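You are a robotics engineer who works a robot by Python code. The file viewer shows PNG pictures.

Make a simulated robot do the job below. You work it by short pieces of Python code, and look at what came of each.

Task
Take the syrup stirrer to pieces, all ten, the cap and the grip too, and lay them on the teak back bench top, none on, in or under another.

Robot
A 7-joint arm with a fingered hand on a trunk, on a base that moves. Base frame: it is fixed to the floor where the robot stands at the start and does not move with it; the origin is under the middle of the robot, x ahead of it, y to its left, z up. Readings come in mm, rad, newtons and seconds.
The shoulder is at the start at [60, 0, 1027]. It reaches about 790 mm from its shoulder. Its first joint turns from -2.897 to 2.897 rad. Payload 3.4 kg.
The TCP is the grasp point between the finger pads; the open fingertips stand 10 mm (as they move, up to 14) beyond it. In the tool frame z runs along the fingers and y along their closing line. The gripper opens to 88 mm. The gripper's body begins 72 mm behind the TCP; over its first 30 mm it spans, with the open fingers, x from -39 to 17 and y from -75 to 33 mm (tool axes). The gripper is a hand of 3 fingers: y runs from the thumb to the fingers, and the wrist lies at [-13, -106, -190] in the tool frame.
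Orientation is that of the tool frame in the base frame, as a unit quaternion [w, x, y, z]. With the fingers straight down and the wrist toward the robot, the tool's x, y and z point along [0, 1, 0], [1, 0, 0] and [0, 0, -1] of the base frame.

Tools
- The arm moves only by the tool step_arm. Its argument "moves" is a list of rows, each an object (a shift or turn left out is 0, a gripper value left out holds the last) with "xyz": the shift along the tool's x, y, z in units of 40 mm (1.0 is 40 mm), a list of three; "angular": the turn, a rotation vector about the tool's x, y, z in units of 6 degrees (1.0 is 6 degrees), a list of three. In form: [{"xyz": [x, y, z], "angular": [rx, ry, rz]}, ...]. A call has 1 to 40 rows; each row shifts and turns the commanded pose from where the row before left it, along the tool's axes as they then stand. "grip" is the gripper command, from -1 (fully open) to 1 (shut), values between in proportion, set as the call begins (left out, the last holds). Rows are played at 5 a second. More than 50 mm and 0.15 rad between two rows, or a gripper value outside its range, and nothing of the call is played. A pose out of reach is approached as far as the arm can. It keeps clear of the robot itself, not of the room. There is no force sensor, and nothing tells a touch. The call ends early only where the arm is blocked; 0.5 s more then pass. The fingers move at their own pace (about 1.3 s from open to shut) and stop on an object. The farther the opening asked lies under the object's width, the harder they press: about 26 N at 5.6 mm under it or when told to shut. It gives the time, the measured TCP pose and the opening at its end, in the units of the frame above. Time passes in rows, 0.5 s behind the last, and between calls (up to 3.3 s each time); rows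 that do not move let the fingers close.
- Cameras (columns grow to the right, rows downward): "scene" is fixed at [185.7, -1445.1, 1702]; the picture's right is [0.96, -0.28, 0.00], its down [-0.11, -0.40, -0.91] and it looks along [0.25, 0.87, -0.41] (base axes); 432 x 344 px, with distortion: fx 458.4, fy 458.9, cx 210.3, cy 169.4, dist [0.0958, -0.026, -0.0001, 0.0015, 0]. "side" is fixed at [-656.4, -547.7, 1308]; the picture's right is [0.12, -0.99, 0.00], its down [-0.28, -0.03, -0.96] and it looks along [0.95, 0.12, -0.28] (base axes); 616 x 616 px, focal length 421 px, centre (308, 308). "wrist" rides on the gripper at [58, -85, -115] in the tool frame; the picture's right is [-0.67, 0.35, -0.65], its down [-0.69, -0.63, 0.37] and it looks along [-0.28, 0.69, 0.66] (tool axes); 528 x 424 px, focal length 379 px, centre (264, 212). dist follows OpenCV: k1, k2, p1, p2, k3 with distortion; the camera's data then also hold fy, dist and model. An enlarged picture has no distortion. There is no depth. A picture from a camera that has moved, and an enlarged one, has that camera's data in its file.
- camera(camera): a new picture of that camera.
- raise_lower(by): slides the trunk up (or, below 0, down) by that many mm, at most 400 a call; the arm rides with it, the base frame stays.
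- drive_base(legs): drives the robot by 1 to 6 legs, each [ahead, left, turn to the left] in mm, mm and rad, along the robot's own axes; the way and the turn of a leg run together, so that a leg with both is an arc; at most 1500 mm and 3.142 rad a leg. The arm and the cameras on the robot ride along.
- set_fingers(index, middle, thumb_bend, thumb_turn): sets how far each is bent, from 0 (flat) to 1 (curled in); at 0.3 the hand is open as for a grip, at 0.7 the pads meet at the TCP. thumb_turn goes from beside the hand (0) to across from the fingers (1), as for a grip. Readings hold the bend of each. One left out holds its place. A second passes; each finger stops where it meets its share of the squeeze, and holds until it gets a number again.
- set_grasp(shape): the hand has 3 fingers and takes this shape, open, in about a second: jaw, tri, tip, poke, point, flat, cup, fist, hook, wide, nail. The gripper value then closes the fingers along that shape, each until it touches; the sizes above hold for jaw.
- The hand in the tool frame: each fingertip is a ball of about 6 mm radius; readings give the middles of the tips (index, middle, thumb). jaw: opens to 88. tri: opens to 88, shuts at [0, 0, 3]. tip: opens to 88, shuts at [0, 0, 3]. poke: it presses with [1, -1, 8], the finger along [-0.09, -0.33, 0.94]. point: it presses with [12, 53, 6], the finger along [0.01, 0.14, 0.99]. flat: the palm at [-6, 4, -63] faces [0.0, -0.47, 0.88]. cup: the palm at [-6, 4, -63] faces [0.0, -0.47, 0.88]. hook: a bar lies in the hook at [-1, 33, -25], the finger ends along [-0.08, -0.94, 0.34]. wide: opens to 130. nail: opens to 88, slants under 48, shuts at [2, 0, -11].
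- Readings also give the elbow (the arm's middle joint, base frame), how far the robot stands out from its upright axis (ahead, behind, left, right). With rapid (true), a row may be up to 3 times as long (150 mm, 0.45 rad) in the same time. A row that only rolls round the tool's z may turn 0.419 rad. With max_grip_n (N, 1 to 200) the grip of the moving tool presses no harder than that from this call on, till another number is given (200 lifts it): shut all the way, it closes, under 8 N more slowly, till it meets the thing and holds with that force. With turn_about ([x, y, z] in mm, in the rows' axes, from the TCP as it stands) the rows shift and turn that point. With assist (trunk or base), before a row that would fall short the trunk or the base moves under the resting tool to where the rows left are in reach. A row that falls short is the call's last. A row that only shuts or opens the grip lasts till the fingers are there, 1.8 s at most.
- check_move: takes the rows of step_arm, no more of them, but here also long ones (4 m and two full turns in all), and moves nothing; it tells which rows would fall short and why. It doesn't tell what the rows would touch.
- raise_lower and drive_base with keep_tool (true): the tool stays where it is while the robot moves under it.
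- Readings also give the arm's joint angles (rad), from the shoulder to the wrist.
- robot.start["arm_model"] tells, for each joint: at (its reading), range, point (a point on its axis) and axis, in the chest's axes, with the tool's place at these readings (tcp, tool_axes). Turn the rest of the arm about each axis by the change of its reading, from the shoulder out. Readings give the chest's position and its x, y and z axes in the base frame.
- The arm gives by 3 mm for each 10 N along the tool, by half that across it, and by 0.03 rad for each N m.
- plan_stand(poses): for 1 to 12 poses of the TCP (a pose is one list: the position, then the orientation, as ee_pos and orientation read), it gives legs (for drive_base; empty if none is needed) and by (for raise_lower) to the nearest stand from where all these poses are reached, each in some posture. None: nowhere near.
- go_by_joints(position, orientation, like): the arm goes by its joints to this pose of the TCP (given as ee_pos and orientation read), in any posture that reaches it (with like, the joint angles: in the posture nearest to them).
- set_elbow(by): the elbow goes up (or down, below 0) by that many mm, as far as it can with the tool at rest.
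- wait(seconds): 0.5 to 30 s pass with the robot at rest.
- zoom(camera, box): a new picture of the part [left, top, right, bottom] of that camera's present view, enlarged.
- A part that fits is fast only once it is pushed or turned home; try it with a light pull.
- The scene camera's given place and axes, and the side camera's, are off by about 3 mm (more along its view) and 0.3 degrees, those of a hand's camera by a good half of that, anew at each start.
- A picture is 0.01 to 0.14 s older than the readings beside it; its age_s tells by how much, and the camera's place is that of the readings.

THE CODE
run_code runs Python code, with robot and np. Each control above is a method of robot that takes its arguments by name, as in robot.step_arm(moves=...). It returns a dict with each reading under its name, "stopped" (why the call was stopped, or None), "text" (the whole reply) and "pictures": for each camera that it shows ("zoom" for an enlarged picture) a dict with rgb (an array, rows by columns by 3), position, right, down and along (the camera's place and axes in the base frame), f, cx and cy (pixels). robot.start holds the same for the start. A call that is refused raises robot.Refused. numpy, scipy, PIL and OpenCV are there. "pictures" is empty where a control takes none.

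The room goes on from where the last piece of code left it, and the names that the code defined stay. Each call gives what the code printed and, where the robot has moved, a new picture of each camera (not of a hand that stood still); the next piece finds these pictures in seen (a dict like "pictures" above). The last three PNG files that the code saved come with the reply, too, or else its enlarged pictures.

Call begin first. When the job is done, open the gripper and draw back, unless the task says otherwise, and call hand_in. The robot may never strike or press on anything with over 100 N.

Request:
begin()

```text
The code runs in /workdir/runs/start0.
time_s: 0.0
ee_pos: [216.4, 388.1, 1145.5]
orientation: [0.001, 0.707, 0.707, 0.0]
gripper_width: 87.5
shape: jaw
bend: [0.3, 0.3, 0.3, 0.97]
fingertips: [[4.7, 48.4, 2.2], [-9.2, 50.0, 2.3], [-0.2, -50.0, 1.2]]
joint angles: [-1.642, 0.148, -0.239, 1.351, -0.602, 1.532, 1.396]
elbow: [67.0, 69.4, 1280.5]
trunk travel left (down, up): [-500.0, 90.0]
robot x, y, heading: [-1.8, -0.2, 0.0]
stands out: [280.0, 245.0, 467.0, 236.0]
chest position: [-2.1, 0.6, 1025.9]
chest axes: [[1.0, 0.0, 0.0008], [0.0, 1.0, -0.0011], [-0.0008, 0.0011, 1.0]]
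at 0 s; pictures: scene, wrist, side
```

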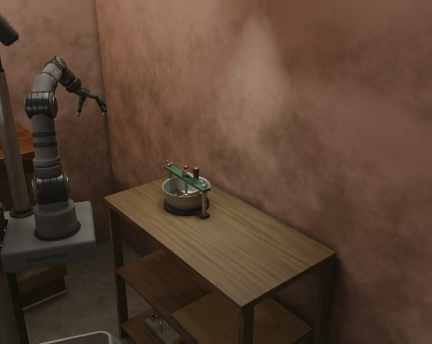

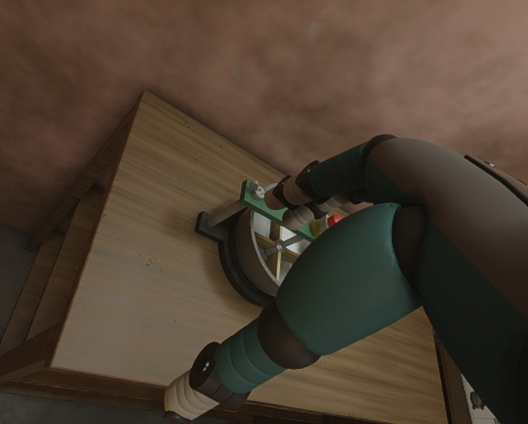

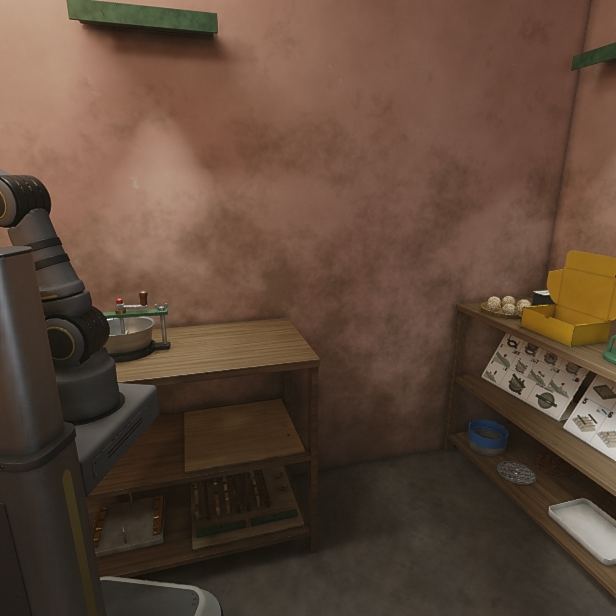

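```python
from PIL import Image
import json
def save(p,name):
    Image.fromarray(p['rgb']).save(name)
r=robot.zoom(camera='scene',box=[150,150,225,225]); save(r['pictures']['zoom'],'a.png')
r=robot.zoom(camera='side',box=[80,270,190,380]); save(r['pictures']['zoom'],'b.png')
r=robot.zoom(camera='side',box=[476,320,616,460]); save(r['pictures']['zoom'],'c.png')
print(r['text'])
print({k:v for k,v in robot.start.items() if k!='pictures'})
```

```text
4.40 times; it has an f, cx and cy of its own
{'stopped': None, 'text': 'time_s: 0.0\nee_pos: [216.4, 388.1, 1145.5]\norientation: [0.001, 0.707, 0.707, 0.0]\ngripper_width: 87.5\nshape: jaw\nbend: [0.3, 0.3, 0.3, 0.97]\nfingertips: [[4.7, 48.4, 2.2], [-9.2, 50.0, 2.3], [-0.2, -50.0, 1.2]]\njoint angles: [-1.642, 0.148, -0.239, 1.351, -0.602, 1.532, 1.396]\nelbow: [67.0, 69.4, 1280.5]\ntrunk travel left (down, up): [-500.0, 90.0]\nrobot x, y, heading: [-1.8, -0.2, 0.0]\nstands out: [280.0, 245.0, 467.0, 236.0]\nchest position: [-2.1, 0.6, 1025.9]\nchest axes: [[1.0, 0.0, 0.0008], [0.0, 1.0, -0.0011], [-0.0008, 0.0011, 1.0]]', 'time_s': 0.0, 'ee_pos': [216.4, 388.1, 1145.5], 'orientation': [0.001, 0.707, 0.707, 0.0], 'gripper_width': 87.5, 'shape': 'jaw', 'bend': [0.3, 0.3, 0.3, 0.97], 'fingertips': [[4.7, 48.4, 2.2], [-9.2, 50.0, 2.3], [-0.2, -50.0, 1.2]], 'joint angles': [-1.642, 0.148, -0.239, 1.351, -0.602, 1.532, 1.396], 'elbow': [67.0, 69.4, 1280.5], 'trunk travel left (down, up)': [-500.0, 90.0], 'robot x, y, heading': [-1.8, -0.2, 0.0], 'stands out': [280.0, 245.0, 467.0, 236.0], 'chest position': [-2.1, 0.6, 1025.9], 'chest axes': [[1.0, 0.0, 0.0008], [0.0, 1.0, -0.0011], [-0.0008, 0.0011, 1.0]], 'arm_model': {'at': [-1.64253, 0.1487, -0.23859, 1.35176, -0.60144, 1.5331, 1.39661], 'range': [[-2.86234, 2.86234], [-1.46608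, 2.05949], [-2.56563, 2.56563], [0.03491, 2.56563], [-2.86234, 2.86234], [-2.00713, 2.00713], [-3.00197, 3.00197]], 'point': [[60.7, -1.0, -153.2], [60.8, -1.2, 0.3], [60.1, 10.3, 77.6], [64.0, 70.5, 253.0], [78.4, 165.9, 294.6], [112.4, 373.8, 310.5], [154.4, 373.9, 254.6]], 'axis': [[-0.0008, 0.0011, -1.0], [-0.9974, -0.0716, 0.0007], [-0.0098, 0.1467, 0.9891], [-0.9859, 0.1636, -0.034], [0.1607, 0.9841, 0.0753], [-0.787, 0.1739, -0.592], [0.6013, 0.0013, -0.799]], 'slides': [False, False, False, False, False, False, False], 'tcp': [218.1, 386.8, 120.6], 'tool_axes': [[-0.0004, 1.0, 0.0013], [1.0, 0.0004, -0.0006], [-0.0006, 0.0013, -1.0]]}}
at 0 s; pictures: a.png, b.png, c.png
```

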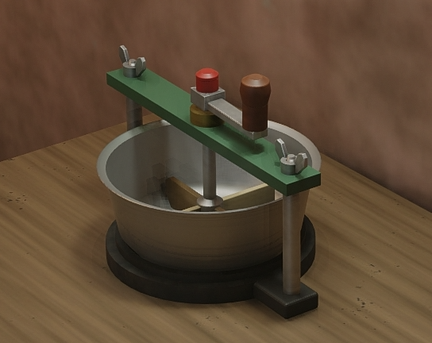

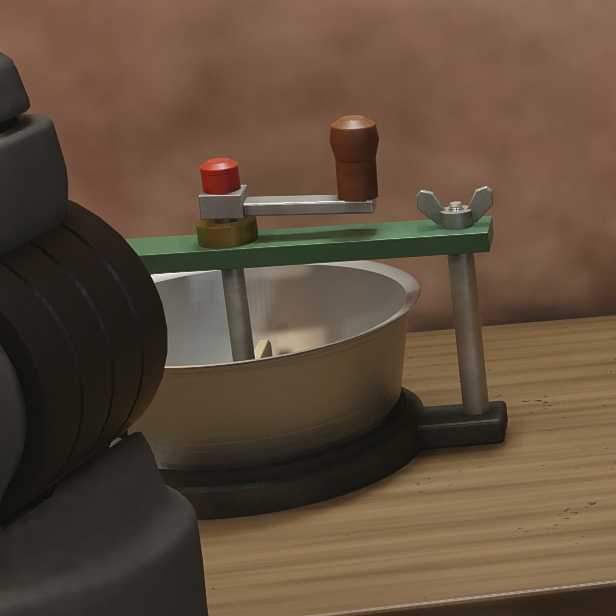

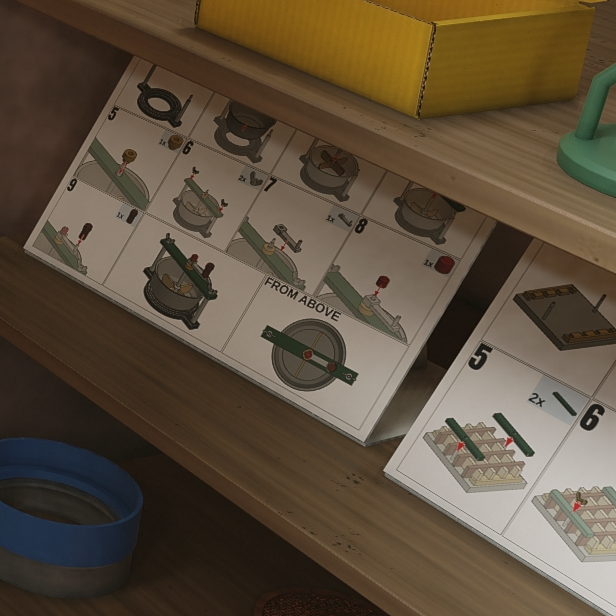

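```python
def zz(cam,box,name,scale=1):
    r=robot.zoom(camera=cam,box=box); p=r['pictures']['zoom']
    im=Image.fromarray(p['rgb'])
    if scale!=1: im=im.resize((int(im.width*scale),int(im.height*scale)),Image.LANCZOS)
    im.save(name); return p
zz('side',[480,328,545,393],'a.png',1.5)
zz('side',[525,335,590,400],'b.png',1.5)
zz('side',[500,360,570,430],'c.png',1.5)
```

```text
at 0 s; pictures: a.png, b.png, c.png
```

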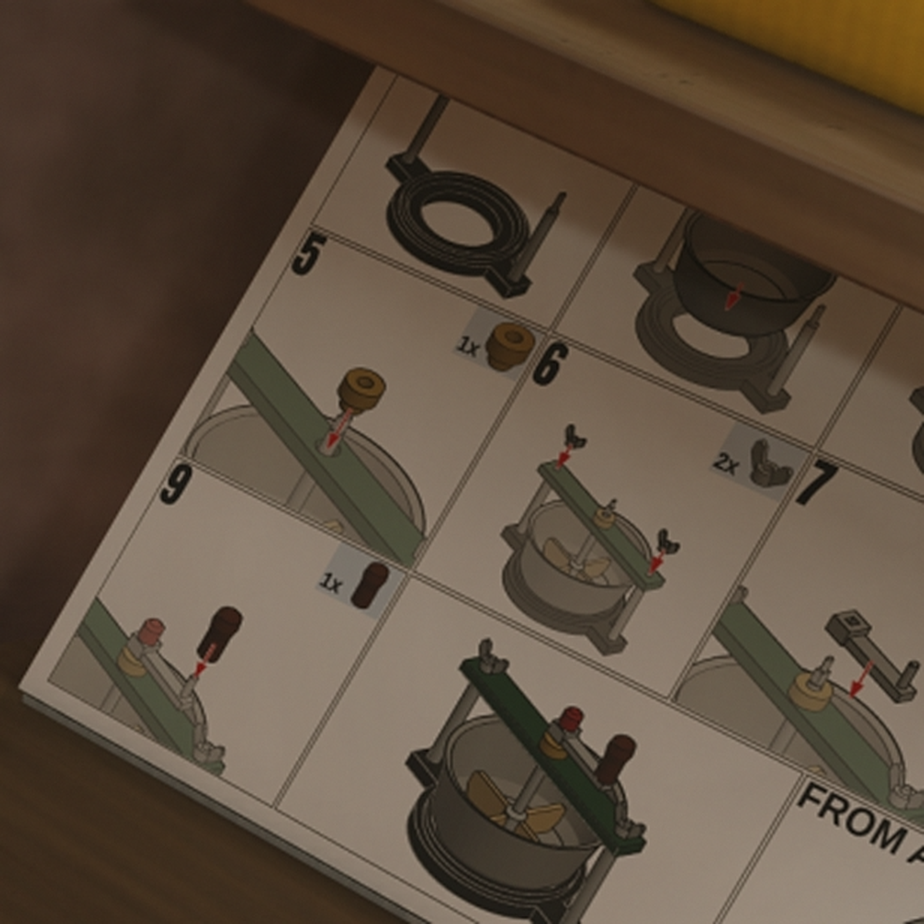

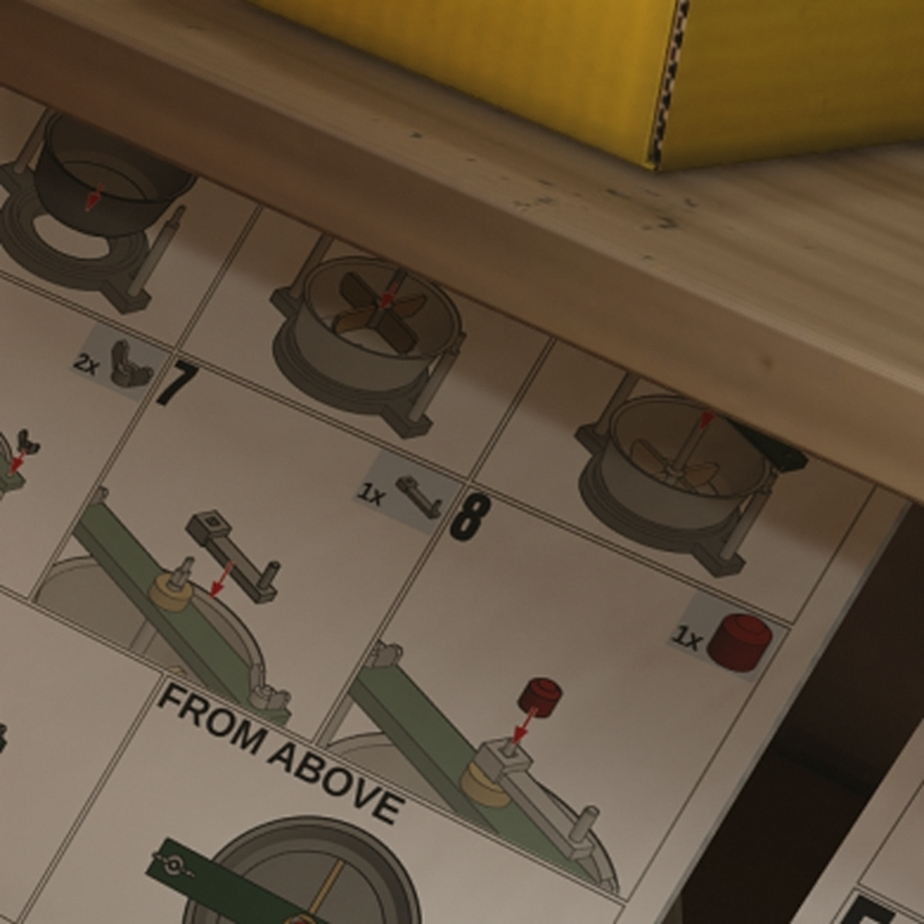

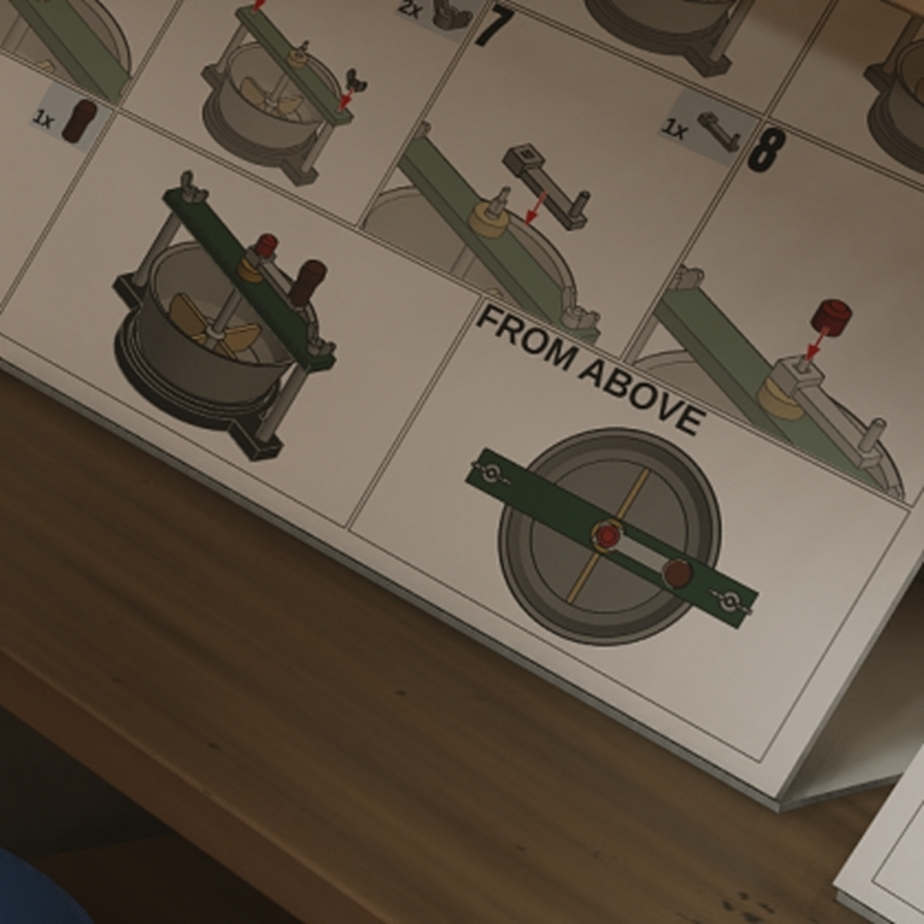

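```python
import cv2
from scipy.spatial.transform import Rotation as Rot
def ray(p,u,v):
    if p.get('dist') is not None and np.any(p.get('dist')):
        K=np.array([[p['f'],0,p['cx']],[0,p.get('fy',p['f']),p['cy']],[0,0,1]])
        x,y=cv2.undistortPoints(np.array([[[u,v]]],float),K,np.array(p['dist'],float))[0,0]
    else:
        x=(u-p['cx'])/p['f']; y=(v-p['cy'])/p.get('fy',p['f'])
    d=np.array(p['along'])+x*np.array(p['right'])+y*np.array(p['down'])
    return np.array(p['position'],float),d/np.linalg.norm(d)
def proj(p,P):
    d=np.array(P,float)-np.array(p['position'])
    z=d@np.array(p['along']); x=d@np.array(p['right'])/z; y=d@np.array(p['down'])/z
    if p.get('dist') is not None and np.any(p.get('dist')):
        k1,k2,p1,p2,k3=p['dist']; r2=x*x+y*y; s=1+k1*r2+k2*r2**2+k3*r2**3
        x,y=x*s+2*p1*x*y+p2*(r2+2*x*x), y*s+p1*(r2+2*y*y)+2*p2*x*y
    return np.array([p['cx']+p['f']*x,p['cy']+p.get('fy',p['f'])*y])
def tri(*obs):
    A=np.zeros((3,3));b=np.zeros(3);R=[]
    for p,u,v in obs:
        o,d=ray(p,u,v);M=np.eye(3)-np.outer(d,d);A+=M;b+=M@o;R.append((M,o))
    X=np.linalg.solve(A,b)
    return X.round(1),[round(float(np.linalg.norm(M@(X-o))),1) for M,o in R]
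def onz(p,u,v,z):
    o,d=ray(p,u,v);return (o+d*(z-o[2])/d[2]).round(1)
S1=zz('scene',[150,155,222,212],'a.png',2)
D1=zz('side',[85,275,187,377],'b.png',1.5)
W1=zz('wrist',[185,160,365,310],'c.png',2)
for p in (S1,D1,W1): print({k:v for k,v in p.items() if k!='rgb'},p['rgb'].shape)
P0=robot.start['pictures']
for k,p in P0.items(): print(k,{k:v for k,v in p.items() if k!='rgb'})
```

```text
{'position': array([  185.7, -1445.1,  1702. ]), 'right': array([ 0.9609, -0.2769,  0.    ]), 'down': array([-0.1149, -0.3987, -0.9098]), 'along': array([ 0.252 ,  0.8743, -0.415 ]), 'f': 2751.2, 'cx': 361.5, 'cy': 87.1, 'age_s': 0.091} (343, 432, 3)
{'position': array([-656.4, -547.7, 1308. ]), 'right': array([ 0.1202, -0.9928,  0.    ]), 'down': array([-0.2811, -0.034 , -0.9591]), 'along': array([ 0.9521,  0.1152, -0.2831]), 'f': 2540.1, 'cx': 1346.7, 'cy': 199.3, 'age_s': 0.099} (616, 616, 3)
{'position': array([ 130.6,  447.9, 1261.1]), 'right': array([ 0.3486, -0.6686,  0.6568]), 'down': array([-0.6287, -0.6865, -0.3653]), 'along': array([ 0.6952, -0.2856, -0.6596]), 'f': 1071.7, 'cx': 232.9, 'cy': 147.0, 'age_s': 0.095} (424, 528, 3)
scene {'position': array([  185.7, -1445.1,  1702. ]), 'right': array([ 0.9609, -0.2769,  0.    ]), 'down': array([-0.1149, -0.3987, -0.9098]), 'along': array([ 0.252 ,  0.8743, -0.415 ]), 'f': 458.4, 'cx': 210.3, 'cy': 169.4, 'fy': 458.9, 'dist': array([ 0.0958, -0.026 , -0.0001,  0.0015,  0.    ]), 'model': 'radial', 'age_s': 0.091}
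wrist {'position': array([ 130.6,  447.9, 1261.1]), 'right': array([ 0.3486, -0.6686,  0.6568]), 'down': array([-0.6287, -0.6865, -0.3653]), 'along': array([ 0.6952, -0.2856, -0.6596]), 'f': 379.1, 'cx': 264.0, 'cy': 212.0, 'age_s': 0.095}
side {'position': array([-656.4, -547.7, 1308. ]), 'right': array([ 0.1202, -0.9928,  0.    ]), 'down': array([-0.2811, -0.034 , -0.9591]), 'along': array([ 0.9521,  0.1152, -0.2831]), 'f': 420.6, 'cx': 308.0, 'cy': 308.0, 'age_s': 0.099}
at 0 s; pictures: a.png, b.png, c.png
```

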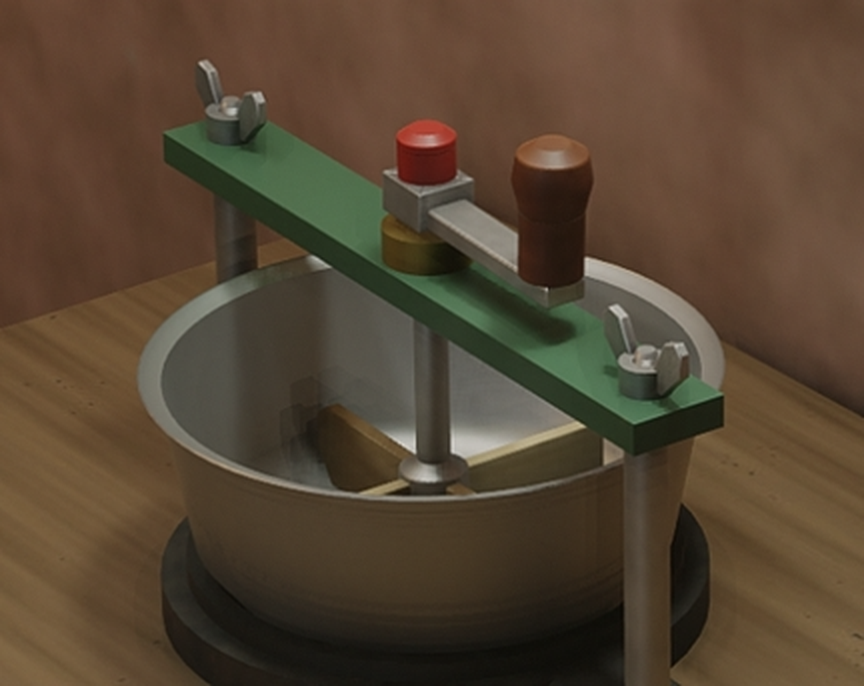

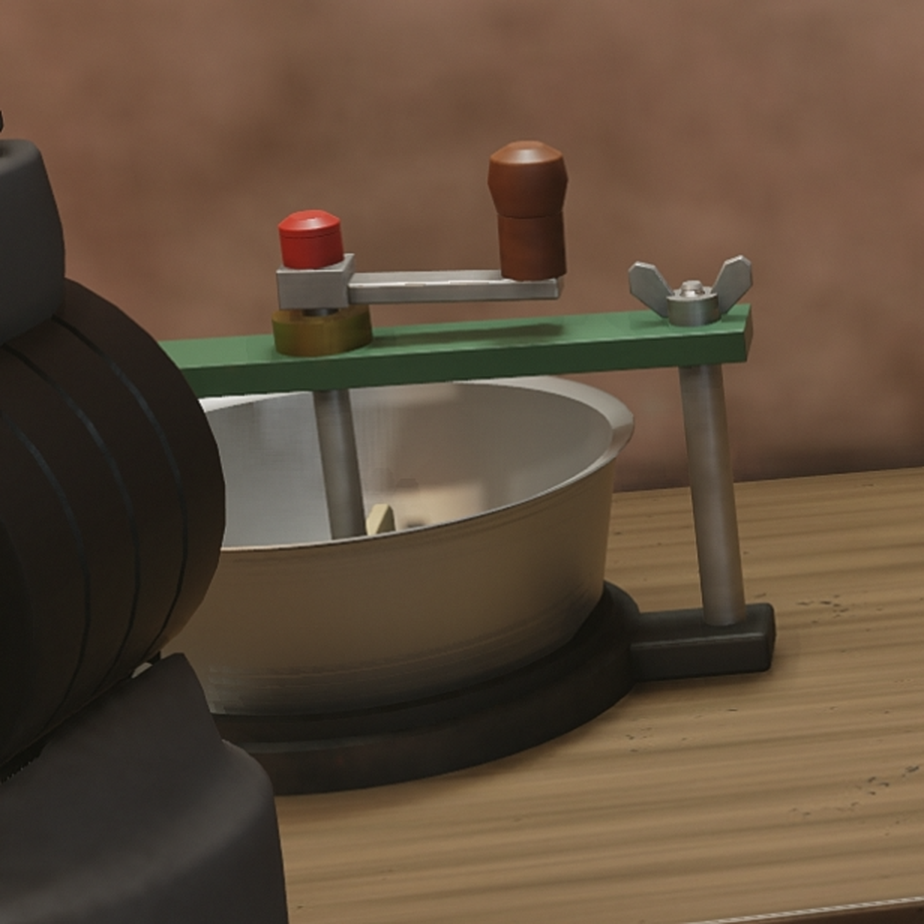

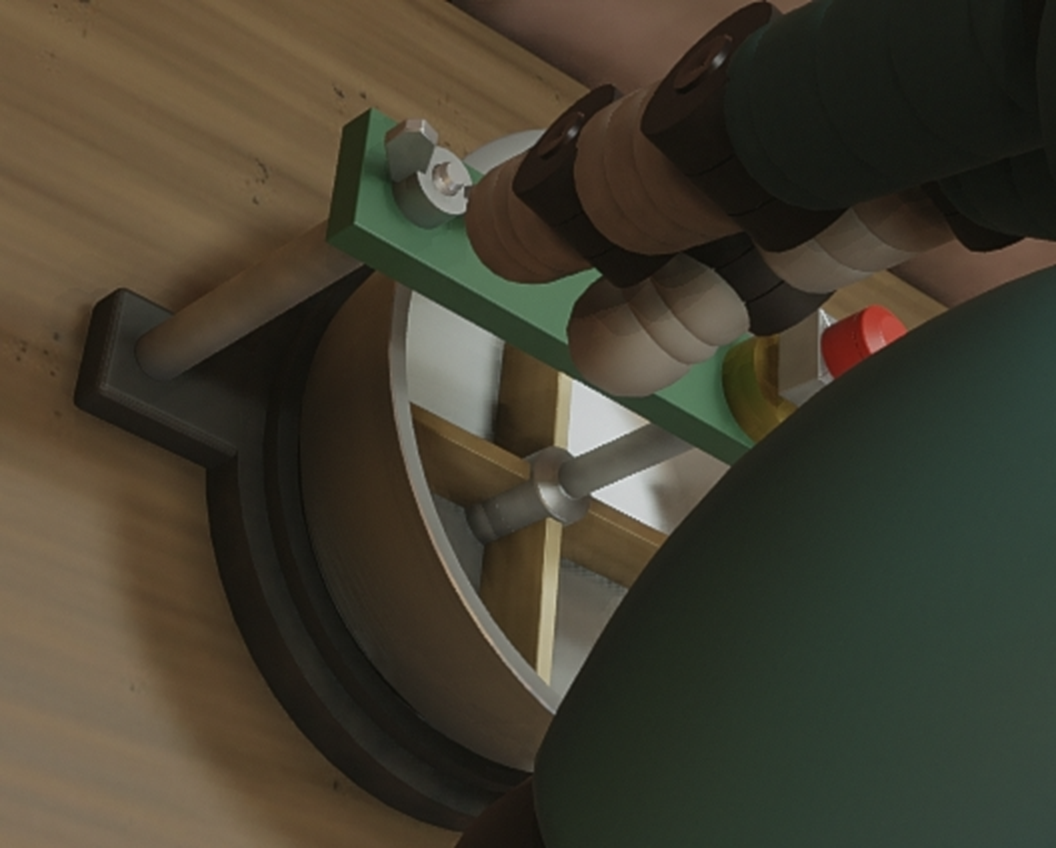

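```python
print('cap top',tri((S1,426/2,128/2),(D1,309/1.5,215/1.5),(W1,886/2,329/2)))
print('cap top',tri((S1,426/2,128/2),(D1,309/1.5,215/1.5)))
print('grip top',tri((S1,552/2,143/2),(D1,527/1.5,146/1.5)))
print('stud R',tri((S1,646/2,350/2),(D1,693/1.5,284/1.5)))
print('stud L',tri((S1,230/2,100/2),(W1,450/2,178/2)))
print('bar corner R near top',tri((S1,634/2,424/2),(D1,746/1.5,332/1.5)))
print('bar corner R near bot',tri((S1,634/2,454/2),(D1,748/1.5,361/1.5)))
print('bar corner R far top',tri((S1,723/2,394/2),(D1,750/1.5,305/1.5)))
print('bar corner L near top',tri((S1,164/2,133/2),(W1,351/2,227/2)))
print('bench near right',tri((P0['scene'],241,305),(P0['side'],319,359)))
print('bench far right',tri((P0['scene'],335,253),(P0['side'],288,317)))
print('bench near left',tri((P0['scene'],104,198),(P0['wrist'],50,367)))
for z in (730,740,750):
  print(onz(P0['wrist'],146,90,z),onz(P0['wrist'],50,367,z),onz(P0['scene'],104,198,z))
```

```text
cap top (array([557.8, 204.6, 954. ]), [4.5, 3.0, 2.2])
cap top (array([557.1, 204.6, 953.1]), [3.7, 3.7])
grip top (array([583.1, 134.9, 974.1]), [3.3, 3.3])
stud R (array([601.4,  87.3, 919.5]), [3.3, 3.3])
stud L (array([513.7, 318.6, 918.4]), [2.2, 2.2])
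bar corner R near top (array([590.9,  63.9, 905.5]), [3.1, 3.1])
bar corner R near bot (array([591. ,  64.2, 894.6]), [3.1, 3.1])
bar corner R far top (array([624.4,  77.6, 905.1]), [3.3, 3.3])
bar corner L near top (array([491.3, 328.7, 904. ]), [2.2, 2.2])
bench near right (array([ 571. , -435.5,  773.9]), [2.2, 2.2])
bench far right (array([ 974.9, -270.5,  775.7]), [6.4, 6.4])
bench near left (array([231.6, 368.6, 766. ]), [0.3, 0.3])
[692. 550. 730.] [239.3 362.9 730. ] [233.1 438.3 730. ]
[681.4 548.  740. ] [237.2 364.5 740. ] [232.6 418.9 740. ]
[670.8 546.1 750. ] [235.2 366.1 750. ] [232.2 399.6 750. ]
at 0 s; pictures: none, as the robot has not moved
```

```python
ST={}
def upd(r,show=True):
    global ST
    if 'ee_pos' in r: ST=r
    if show: print('t',r.get('time_s'),'pos',r.get('ee_pos'),'yaw/tilt',yt(),'w',r.get('gripper_width'),'stop',r.get('stopped'))
    return r
def curR():
    w,x,y,z=ST['orientation'];return Rot.from_quat([x,y,z,w]).as_matrix()
def curP(): return np.array(ST['ee_pos'],float)
def quat(R):
    x,y,z,w=Rot.from_matrix(R).as_quat();return [float(w),float(x),float(y),float(z)]
R0=np.array([[0,1,0],[1,0,0],[0,0,-1.]]).T
def RZ(a): return Rot.from_euler('z',a,degrees=True).as_matrix()
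def Rd(yaw,pitch=0,roll=0):
    # yaw: heading of tool y (deg); pitch>0: fingers (tool z) lean toward +tool y
    return RZ(yaw)@R0@Rot.from_euler('x',-pitch,degrees=True).as_matrix()@Rot.from_euler('y',roll,degrees=True).as_matrix()
def yt():
    R=curR();return round(float(np.degrees(np.arctan2(R[1,1],R[0,1]))),1),round(float(np.degrees(np.arccos(np.clip(-R[2,2],-1,1)))),1)
def mkrows(P,R,targets,step=30,astep=6):
    rows=[]
    for (P2,R2) in targets:
        P2=np.array(P2,float); R2=R if R2 is None else R2
        rv=Rot.from_matrix(R.T@R2).as_rotvec()
        n=int(max(1,np.ceil(np.linalg.norm(P2-P)/step),np.ceil(np.degrees(np.linalg.norm(rv))/astep)))
        dP=(P2-P)/n; dR=Rot.from_rotvec(rv/n).as_matrix()
        for i in range(n):
            rows.append({'xyz':(R.T@dP/40).tolist(),'angular':(np.degrees(rv/n)/6).tolist()})
            R=R@dR
        P=P2;R=R2
    return rows
def go(*targets,step=30,astep=6,show=True,**kw):
    rows=mkrows(curP(),curR(),targets,step,astep)
    for i in range(0,len(rows),40):
        r=upd(robot.step_arm(moves=rows[i:i+40],**kw),show=False)
        if r['stopped']: print('STOP',r['text']);break
    upd(r,show);return r
def chk(*targets):
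    rows=mkrows(curP(),curR(),targets,1000,60)
    return robot.check_move(moves=rows)['text']
r=upd(robot.drive_base(legs=[[0,0,0.39]]));print(r['text'])
```

```text
t 1.5 pos [51.5, 442.6, 1146.3] yaw/tilt (22.4, 0.4) w 87.6 stop None
time_s: 1.5
ee_pos: [51.5, 442.6, 1146.3]
orientation: [0.003, 0.556, 0.831, 0.001]
gripper_width: 87.6
shape: jaw
bend: [0.3, 0.3, 0.3, 0.97]
fingertips: [[4.7, 48.4, 2.2], [-9.2, 50.0, 2.3], [-0.2, -50.0, 1.2]]
joint angles: [-1.644, 0.15, -0.237, 1.349, -0.604, 1.536, 1.396]
elbow: [29.3, 91.5, 1278.9]
trunk travel left (down, up): [-500.0, 90.0]
robot x, y, heading: [-0.0, 1.0, 0.39]
stands out: [280.0, 278.0, 467.0, 279.0]
chest position: [-2.6, 0.1, 1025.9]
chest axes: [[0.9249, 0.3801, 0.001], [-0.3801, 0.9249, -0.0011], [-0.0013, 0.0006, 1.0]]
at 1 s; pictures: scene, wrist, side
```

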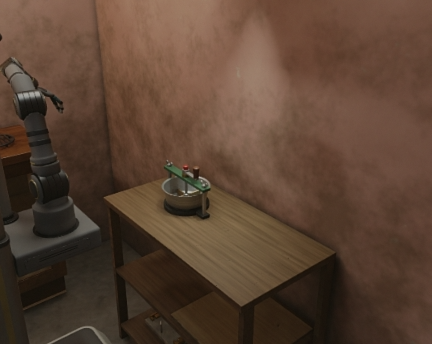

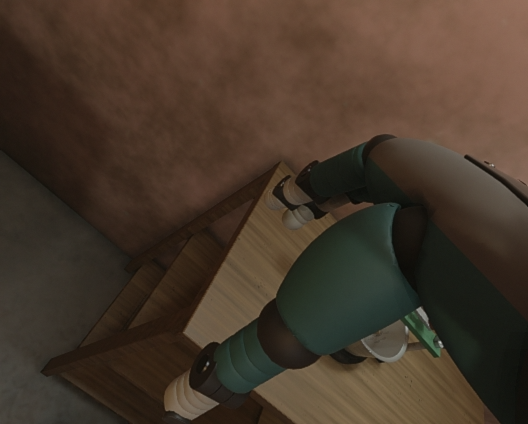

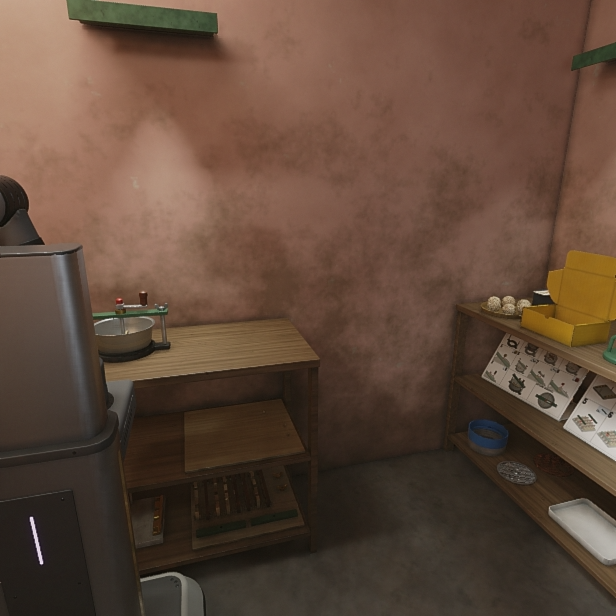

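```python
AM=robot.start['arm_model']
def fk(q):
    R=np.array(AM['tool_axes']).T; P=np.array(AM['tcp'],float)
    pts=[np.array(p,float) for p in AM['point']]
    for i in range(6,-1,-1):
        a=np.array(AM['axis'][i]);a=a/np.linalg.norm(a)
        M=Rot.from_rotvec(a*(q[i]-AM['at'][i])).as_matrix();c=np.array(AM['point'][i])
        P=M@(P-c)+c;R=M@R
        for j in range(i+1,7): pts[j]=M@(pts[j]-c)+c
    return P,R,pts
print(fk([0]*7))
print(chk(([480,190,1100],Rd(22))))
for yaw in (-100,-70,-40,0,60,90,120,150):
    print(yaw,chk(([480,190,1100],Rd(22)),([557,204,930],Rd(22)),([557,204,930],Rd(yaw))))
```

```text
(array([ 91.23562312,  10.61694258, 786.634625  ]), array([[ 2.79764682e-04, -7.98192919e-01,  6.02402325e-01],
       [ 1.00000011e+00, -5.25574541e-04, -1.15953703e-03],
       [ 1.24186282e-03,  6.02402115e-01,  7.98193049e-01]]), [array([  60.7,   -1. , -153.2]), array([60.79336428, -1.14387609,  0.30006704]), array([60.8873698 , -1.29946228, 78.4537423 ]), array([ 95.32688063,  -1.47169687, 260.71262529]), array([ 61.17174581,  -1.58719796, 360.07304711]), array([ 61.38225839,  -1.86452395, 571.33378359]), array([ 61.43637534,  -1.89449623, 641.25385347])])
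every row is in reach
fingertips at the last pose, as now bent (base frame): [[525.0, 211.0, 1097.0], [531.0, 199.0, 1096.0], [435.0, 170.0, 1098.0]]
-100 would fall short: row 5 (row 5: the arm is stretched; short by 2.0 mm and 0.14 rad; no clear posture reaches the last pose from here; it does with the base 100.0 mm ahead and 0.0 to the left; it does with the tool turned by [0.524, -0.087, 0.0] rad about the base axes; with assist the robot looks for a place from which the rows are in reach)
fingertips at the last pose, as now bent (base frame): [[554.0, 153.0, 927.0], [540.0, 155.0, 926.0], [566.0, 252.0, 928.0]]
-70 every row is in reach
fingertips at the last pose, as now bent (base frame): [[579.0, 158.0, 927.0], [566.0, 152.0, 926.0], [540.0, 249.0, 928.0]]
-40 every row is in reach
fingertips at the last pose, as now bent (base frame): [[598.0, 175.0, 927.0], [590.0, 163.0, 926.0], [519.0, 235.0, 928.0]]
0 every row is in reach
fingertips at the last pose, as now bent (base frame): [[606.0, 207.0, 927.0], [607.0, 193.0, 926.0], [507.0, 203.0, 928.0]]
60 every row is in reach
fingertips at the last pose, as now bent (base frame): [[578.0, 247.0, 927.0], [590.0, 241.0, 926.0], [532.0, 159.0, 928.0]]
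90 every row is in reach
fingertips at the last pose, as now bent (base frame): [[553.0, 251.0, 927.0], [567.0, 252.0, 926.0], [557.0, 152.0, 928.0]]
120 would fall short: row 4 (row 4: the arm is stretched; short by 1.0 mm and 0.052 rad; the last pose is in reach with the trunk moved by 50.0 mm; with assist the robot looks for a place from which the rows are in reach)
fingertips at the last pose, as now bent (base frame): [[529.0, 242.0, 927.0], [540.0, 250.0, 926.0], [582.0, 159.0, 928.0]]
150 would fall short: row 5 (row 5: the arm is stretched; short by 1.0 mm and 0.593 rad; no clear posture reaches the last pose from here; it does with the base 100.0 mm ahead and 0.0 to the left; it does with the tool turned by [0.14, -0.506, 0.0] rad about the base axes; with assist the robot looks for a place from which the rows are in reach)
fingertips at the last pose, as now bent (base frame): [[513.0, 223.0, 927.0], [519.0, 235.0, 926.0], [601.0, 177.0, 928.0]]
at 1 s; pictures: scene, wrist, side
```

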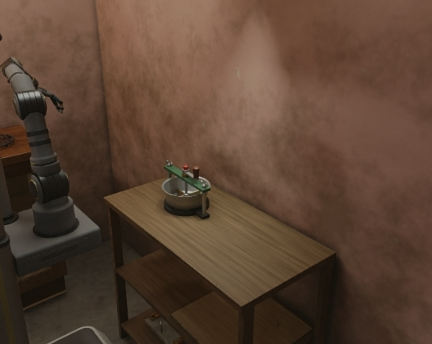

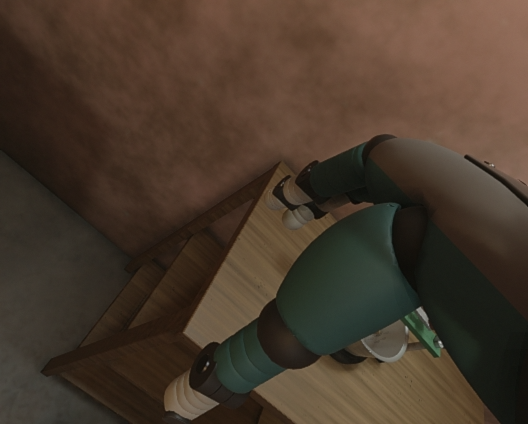

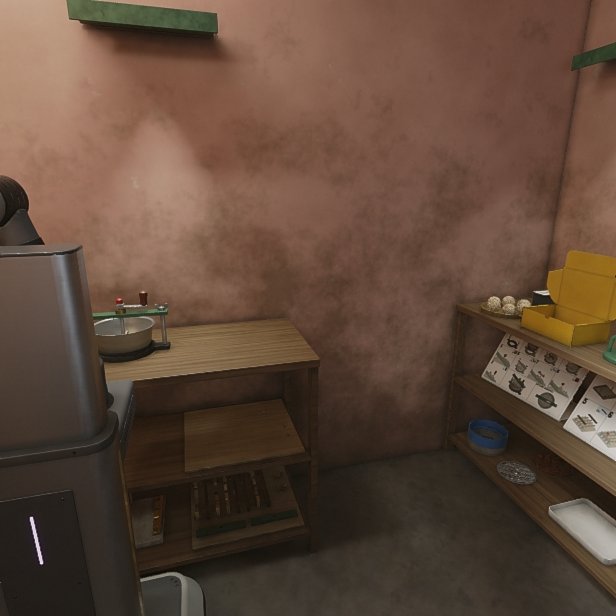

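```python
r=go(([280,380,1145],Rd(22)),([440,130,1100],Rd(22)))
print(r['text'])
r=upd(robot.drive_base(legs=[[40,40,0]]));print(r['text'])
```

```text
t 5.8 pos [440.1, 128.6, 1099.2] yaw/tilt (22.0, 0.5) w 87.6 stop None
time_s: 5.8
ee_pos: [440.1, 128.6, 1099.2]
orientation: [-0.004, 0.559, 0.829, -0.001]
gripper_width: 87.6
shape: jaw
bend: [0.3, 0.3, 0.3, 0.97]
fingertips: [[4.7, 48.4, 2.2], [-9.2, 50.0, 2.3], [-0.2, -50.0, 1.2]]
joint angles: [-1.215, -0.532, -1.047, 1.861, -0.627, 0.948, 0.3]
elbow: [85.8, -91.3, 1258.9]
joints allow a turn about the tool's z of: [2.269, -1.92]
trunk travel left (down, up): [-500.0, 90.0]
robot x, y, heading: [-0.0, 1.0, 0.39]
stands out: [521.0, 278.0, 279.0, 279.0]
chest position: [-0.1, 0.3, 1027.1]
chest axes: [[0.925, 0.3801, 0.0005], [-0.3801, 0.925, -0.0003], [-0.0006, 0.0001, 1.0]]
t 7.1 pos [463.9, 179.1, 1099.7] yaw/tilt (21.8, 0.4) w 87.6 stop None
time_s: 7.1
ee_pos: [463.9, 179.1, 1099.7]
orientation: [-0.003, 0.561, 0.828, -0.002]
gripper_width: 87.6
shape: jaw
bend: [0.3, 0.3, 0.3, 0.97]
fingertips: [[4.7, 48.4, 2.2], [-9.2, 50.0, 2.3], [-0.2, -50.0, 1.2]]
joint angles: [-1.215, -0.531, -1.047, 1.861, -0.627, 0.948, 0.3]
elbow: [110.5, -42.7, 1260.9]
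trunk travel left (down, up): [-501.0, 89.0]
robot x, y, heading: [23.7, 51.2, 0.388]
stands out: [521.0, 270.0, 268.0, 277.0]
chest position: [21.2, 50.4, 1026.9]
chest axes: [[0.9257, 0.3783, 0.0004], [-0.3783, 0.9257, -0.0004], [-0.0005, 0.0003, 1.0]]
at 7 s; pictures: scene, wrist, side
```

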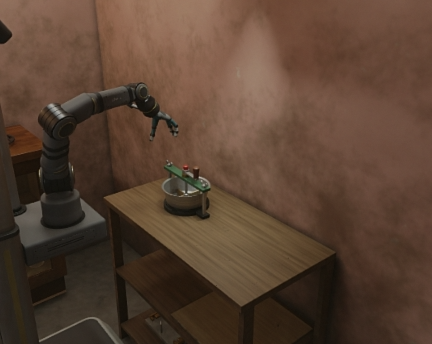

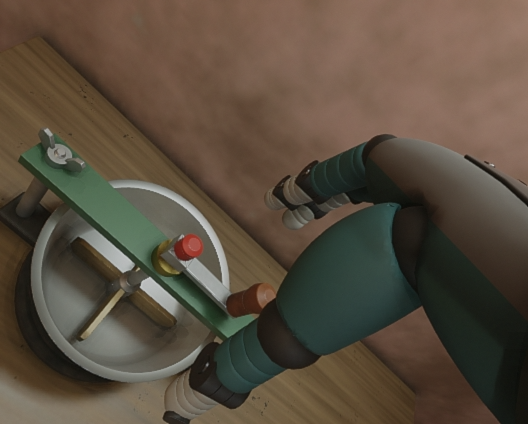

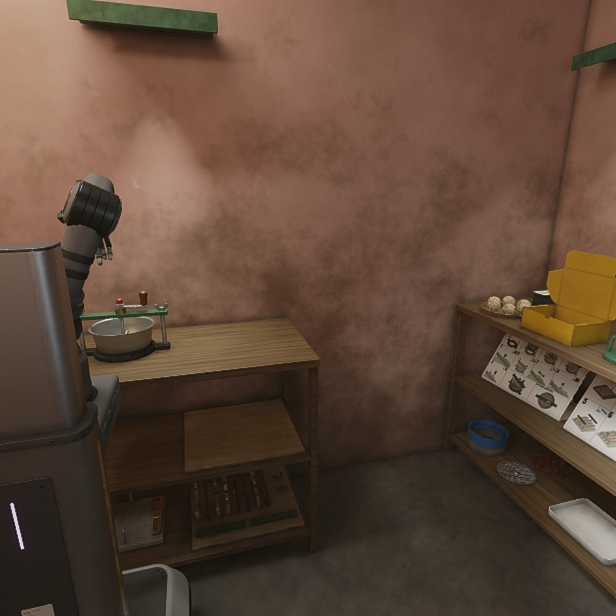

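```python
def zat(cam,P,half,name=None,scale=1):
    base=robot.camera(camera=cam)['pictures'][cam]
    u,v=proj(base,P);H,W=base['rgb'].shape[:2]
    hw=half;hh=half*H/W
    u=np.clip(u,hw,W-hw);v=np.clip(v,hh,H-hh)
    p=robot.zoom(camera=cam,box=[float(u-hw),float(v-hh),float(u+hw),float(v+hh)])['pictures']['zoom']
    if name:
        im=Image.fromarray(p['rgb'])
        if scale!=1: im=im.resize((int(im.width*scale),int(im.height*scale)),Image.LANCZOS)
        im.save(name)
    return p
CAMP=np.array([58,-85,-115.])
_p=seen['wrist'];_R=curR()
CR=_R.T@np.array([_p['right'],_p['down'],_p['along']]).T
CAMP=_R.T@(np.array(_p['position'])-curP());print(CAMP,CR)
def viewpos(P,R,u=140,v=220,d=300):
    x=np.array([(u-264)/379,(v-212)/379,1]);x/=np.linalg.norm(x)
    return np.array(P)-R@(CAMP+CR@x*d)
C=np.array([557,204,920.])
for yaw in (-50,22,90):
    print(yaw,viewpos(C,Rd(yaw),d=300))
V={}
go((viewpos(C,Rd(22),d=330),Rd(22)))
V['a']=zat('wrist',C,150,'a.png',2)
go((viewpos(C,Rd(-50),d=330),Rd(-50)))
V['b']=zat('wrist',C,150,'b.png',2)
go((viewpos(C,Rd(22),d=330),Rd(22)),(viewpos(C,Rd(90),d=330),Rd(90)))
V['c']=zat('wrist',C,150,'c.png',2)
```

```text
[  57.95028581  -87.15874032 -115.06332326] [[-0.67015893 -0.68651711 -0.28219499]
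 [ 0.35019227 -0.62772456  0.69520689]
 [-0.65447978  0.36703067  0.66100761]]
-50 [ 481.57326634  238.07295332 1056.62073997]
22 [ 501.28655319  142.79403507 1056.62073997]
90 [ 592.87855797  129.41523361 1056.62073997]
t 8.7 pos [484.4, 138.0, 1082.4] yaw/tilt (21.8, 0.2) w 87.6 stop None
t 12.0 pos [473.5, 254.0, 1082.3] yaw/tilt (-49.7, 0.4) w 87.6 stop None
t 17.5 pos [586.4, 112.1, 1081.6] yaw/tilt (87.3, 0.2) w 87.6 stop None
at 17 s; pictures: scene, wrist, side, a.png, b.png, c.png
```

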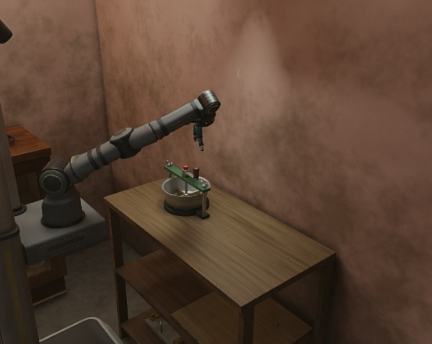

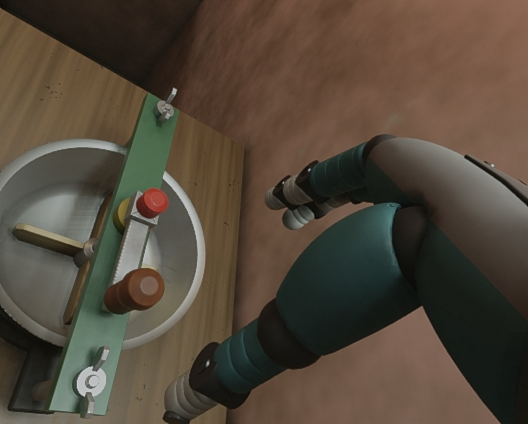

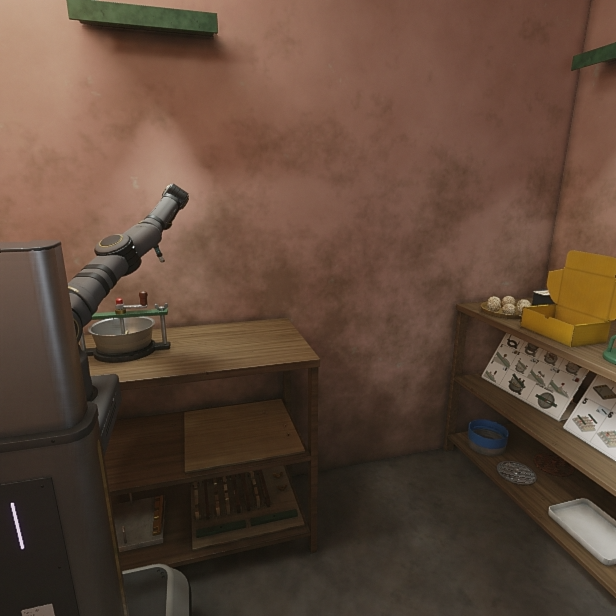

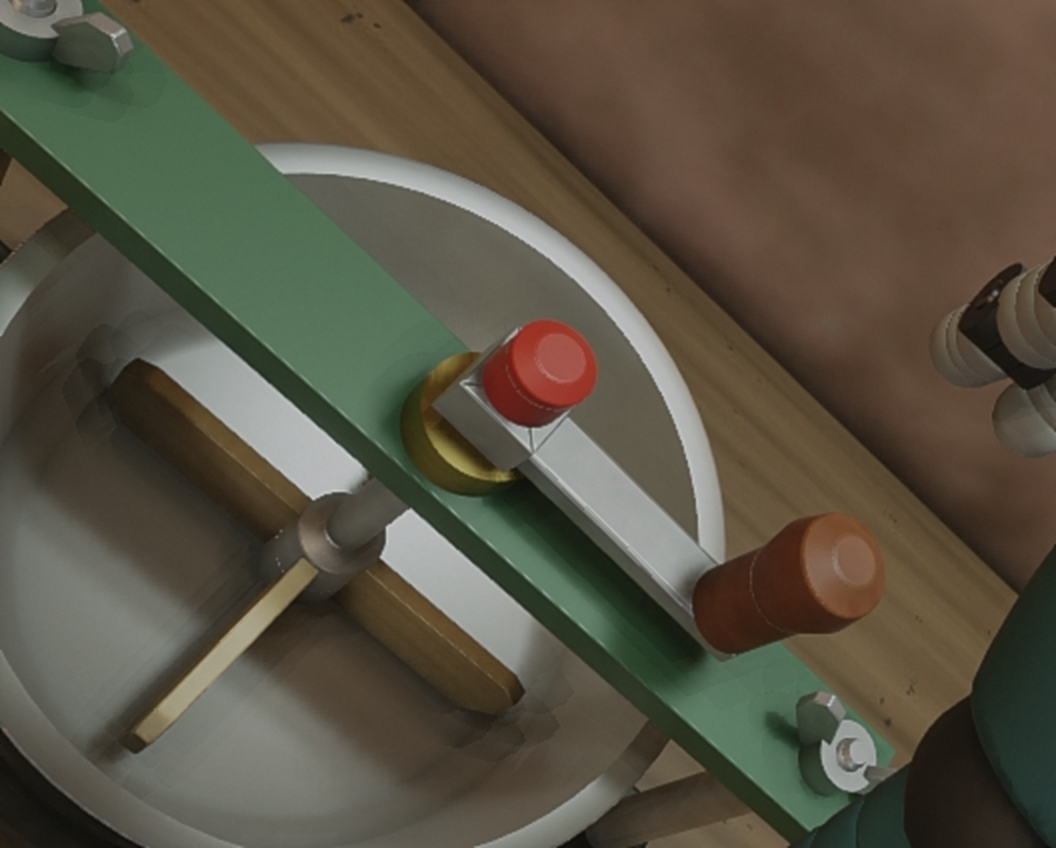

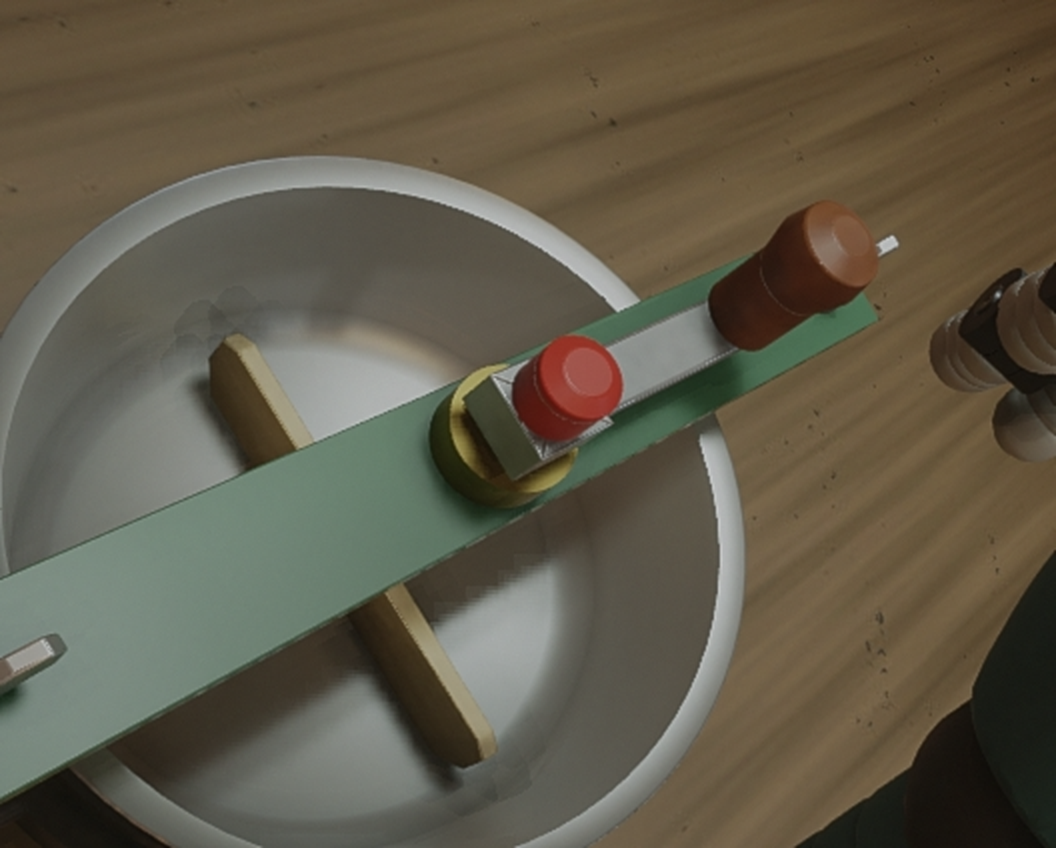

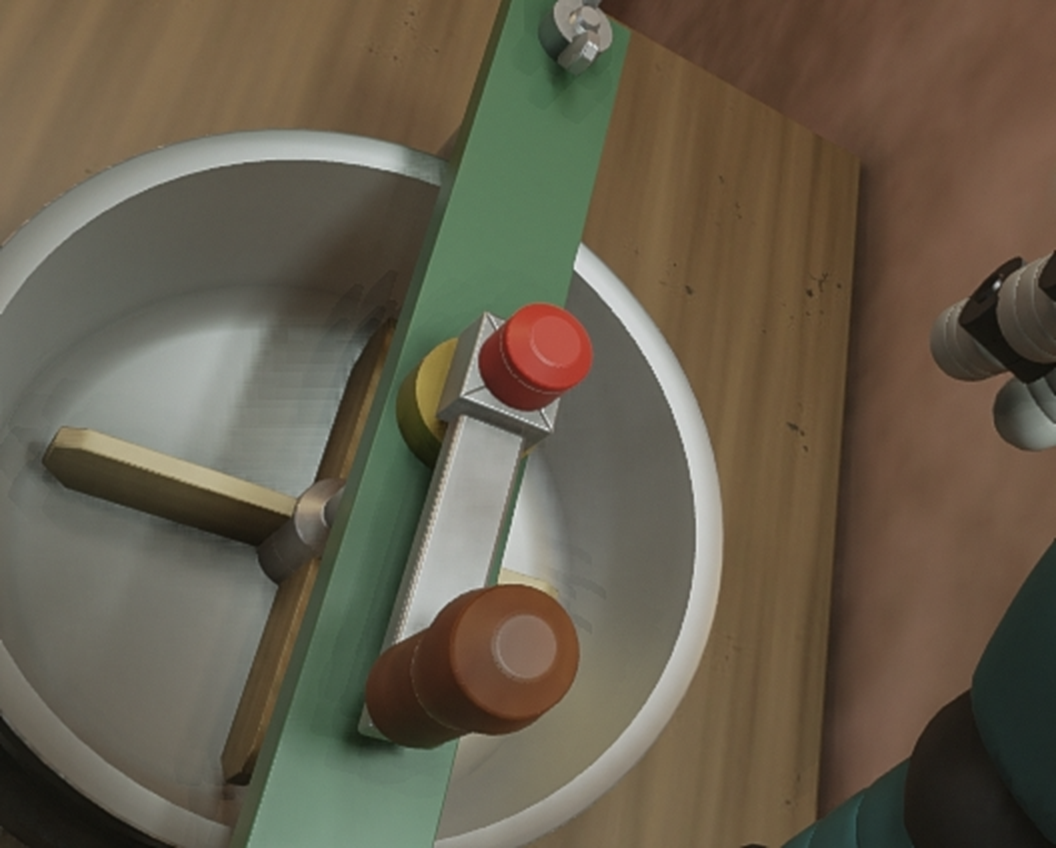

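```python
print(ST['text'])
a,b,c=V['a'],V['b'],V['c']
def T2(*o): return tri(*[(p,u/2,v/2) for p,u,v in o])
print('cap',T2((a,561,357),(b,588,372),(c,555,341)))
print('grip',T2((a,853,559),(b,841,238),(c,525,646)))
print('studL',T2((a,36,0),(c,587,17)))
print('studR',tri((a,855/2,751/2),(seen['wrist'],92,381)))
print('blade near tip top',T2((a,139,741),(b,487,753),(c,62,432)))
print('hub corner near left top',T2((a,463,383),(b,545,462),(c,488,313)))
print('hub corner near right top',T2((a,532,453),(b,612,422),(c,459,398)))
print('hub corner near left bot',T2((a,432,404),(b,513,481)))
print('bar far right top corner',tri((a,896/2,754/2),(seen['wrist'],106,416)))
print('bar near right top corner',tri((b,877/2,317/2),(seen['wrist'],50,410)))
for k in 'abc': print(V[k]['f'],V[k]['position'])
```

```text
time_s: 17.5
ee_pos: [586.4, 112.1, 1081.6]
orientation: [-0.001, 0.024, 1.0, 0.001]
gripper_width: 87.6
shape: jaw
bend: [0.3, 0.3, 0.3, 0.97]
fingertips: [[4.7, 48.4, 2.2], [-9.2, 50.0, 2.3], [-0.2, -50.0, 1.2]]
joint angles: [-2.471, -1.134, -1.548, 0.253, -0.791, 1.883, -1.271]
elbow: [313.9, 38.4, 1139.5]
out of reach, approached as far as the arm can: row 24 (row 24: the arm is stretched; short by 5.0 mm and 0.052 rad)
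joints allow a turn about the tool's z of: [0.0, 0.0]
trunk travel left (down, up): [-501.0, 89.0]
robot x, y, heading: [23.7, 51.2, 0.388]
stands out: [588.0, 270.0, 268.0, 314.0]
chest position: [21.0, 51.8, 1028.6]
chest axes: [[0.9257, 0.3783, 0.0], [-0.3783, 0.9257, 0.0], [0.0, 0.0, 1.0]]
cap (array([553.1, 204.5, 962.4]), [0.3, 0.1, 0.2])
grip (array([579.4, 137.1, 981. ]), [0.8, 0.5, 0.5])
studL (array([509.5, 317.6, 929.8]), [0.5, 0.5])
studR (array([595.6,  89.8, 929.1]), [0.7, 0.7])
blade near tip top (array([489.1, 181.1, 831.5]), [1.3, 0.9, 0.9])
hub corner near left top (array([539.5, 210. , 946.5]), [0.4, 0.9, 0.6])
hub corner near right top (array([547.2, 190.3, 944.8]), [0.4, 0.2, 0.4])
hub corner near left bot (array([539. , 210.9, 933.1]), [0.2, 0.2])
bar far right top corner (array([618.8,  79. , 916.1]), [0.5, 0.5])
bar near right top corner (array([586.7,  67.6, 916.3]), [0.2, 0.2])
667.3 [ 384.   162.1 1195.9]
667.3 [ 461.   356.3 1198.6]
667.3 [ 524.1   31.6 1195.6]
at 17 s; pictures: none, as the robot has not moved
```

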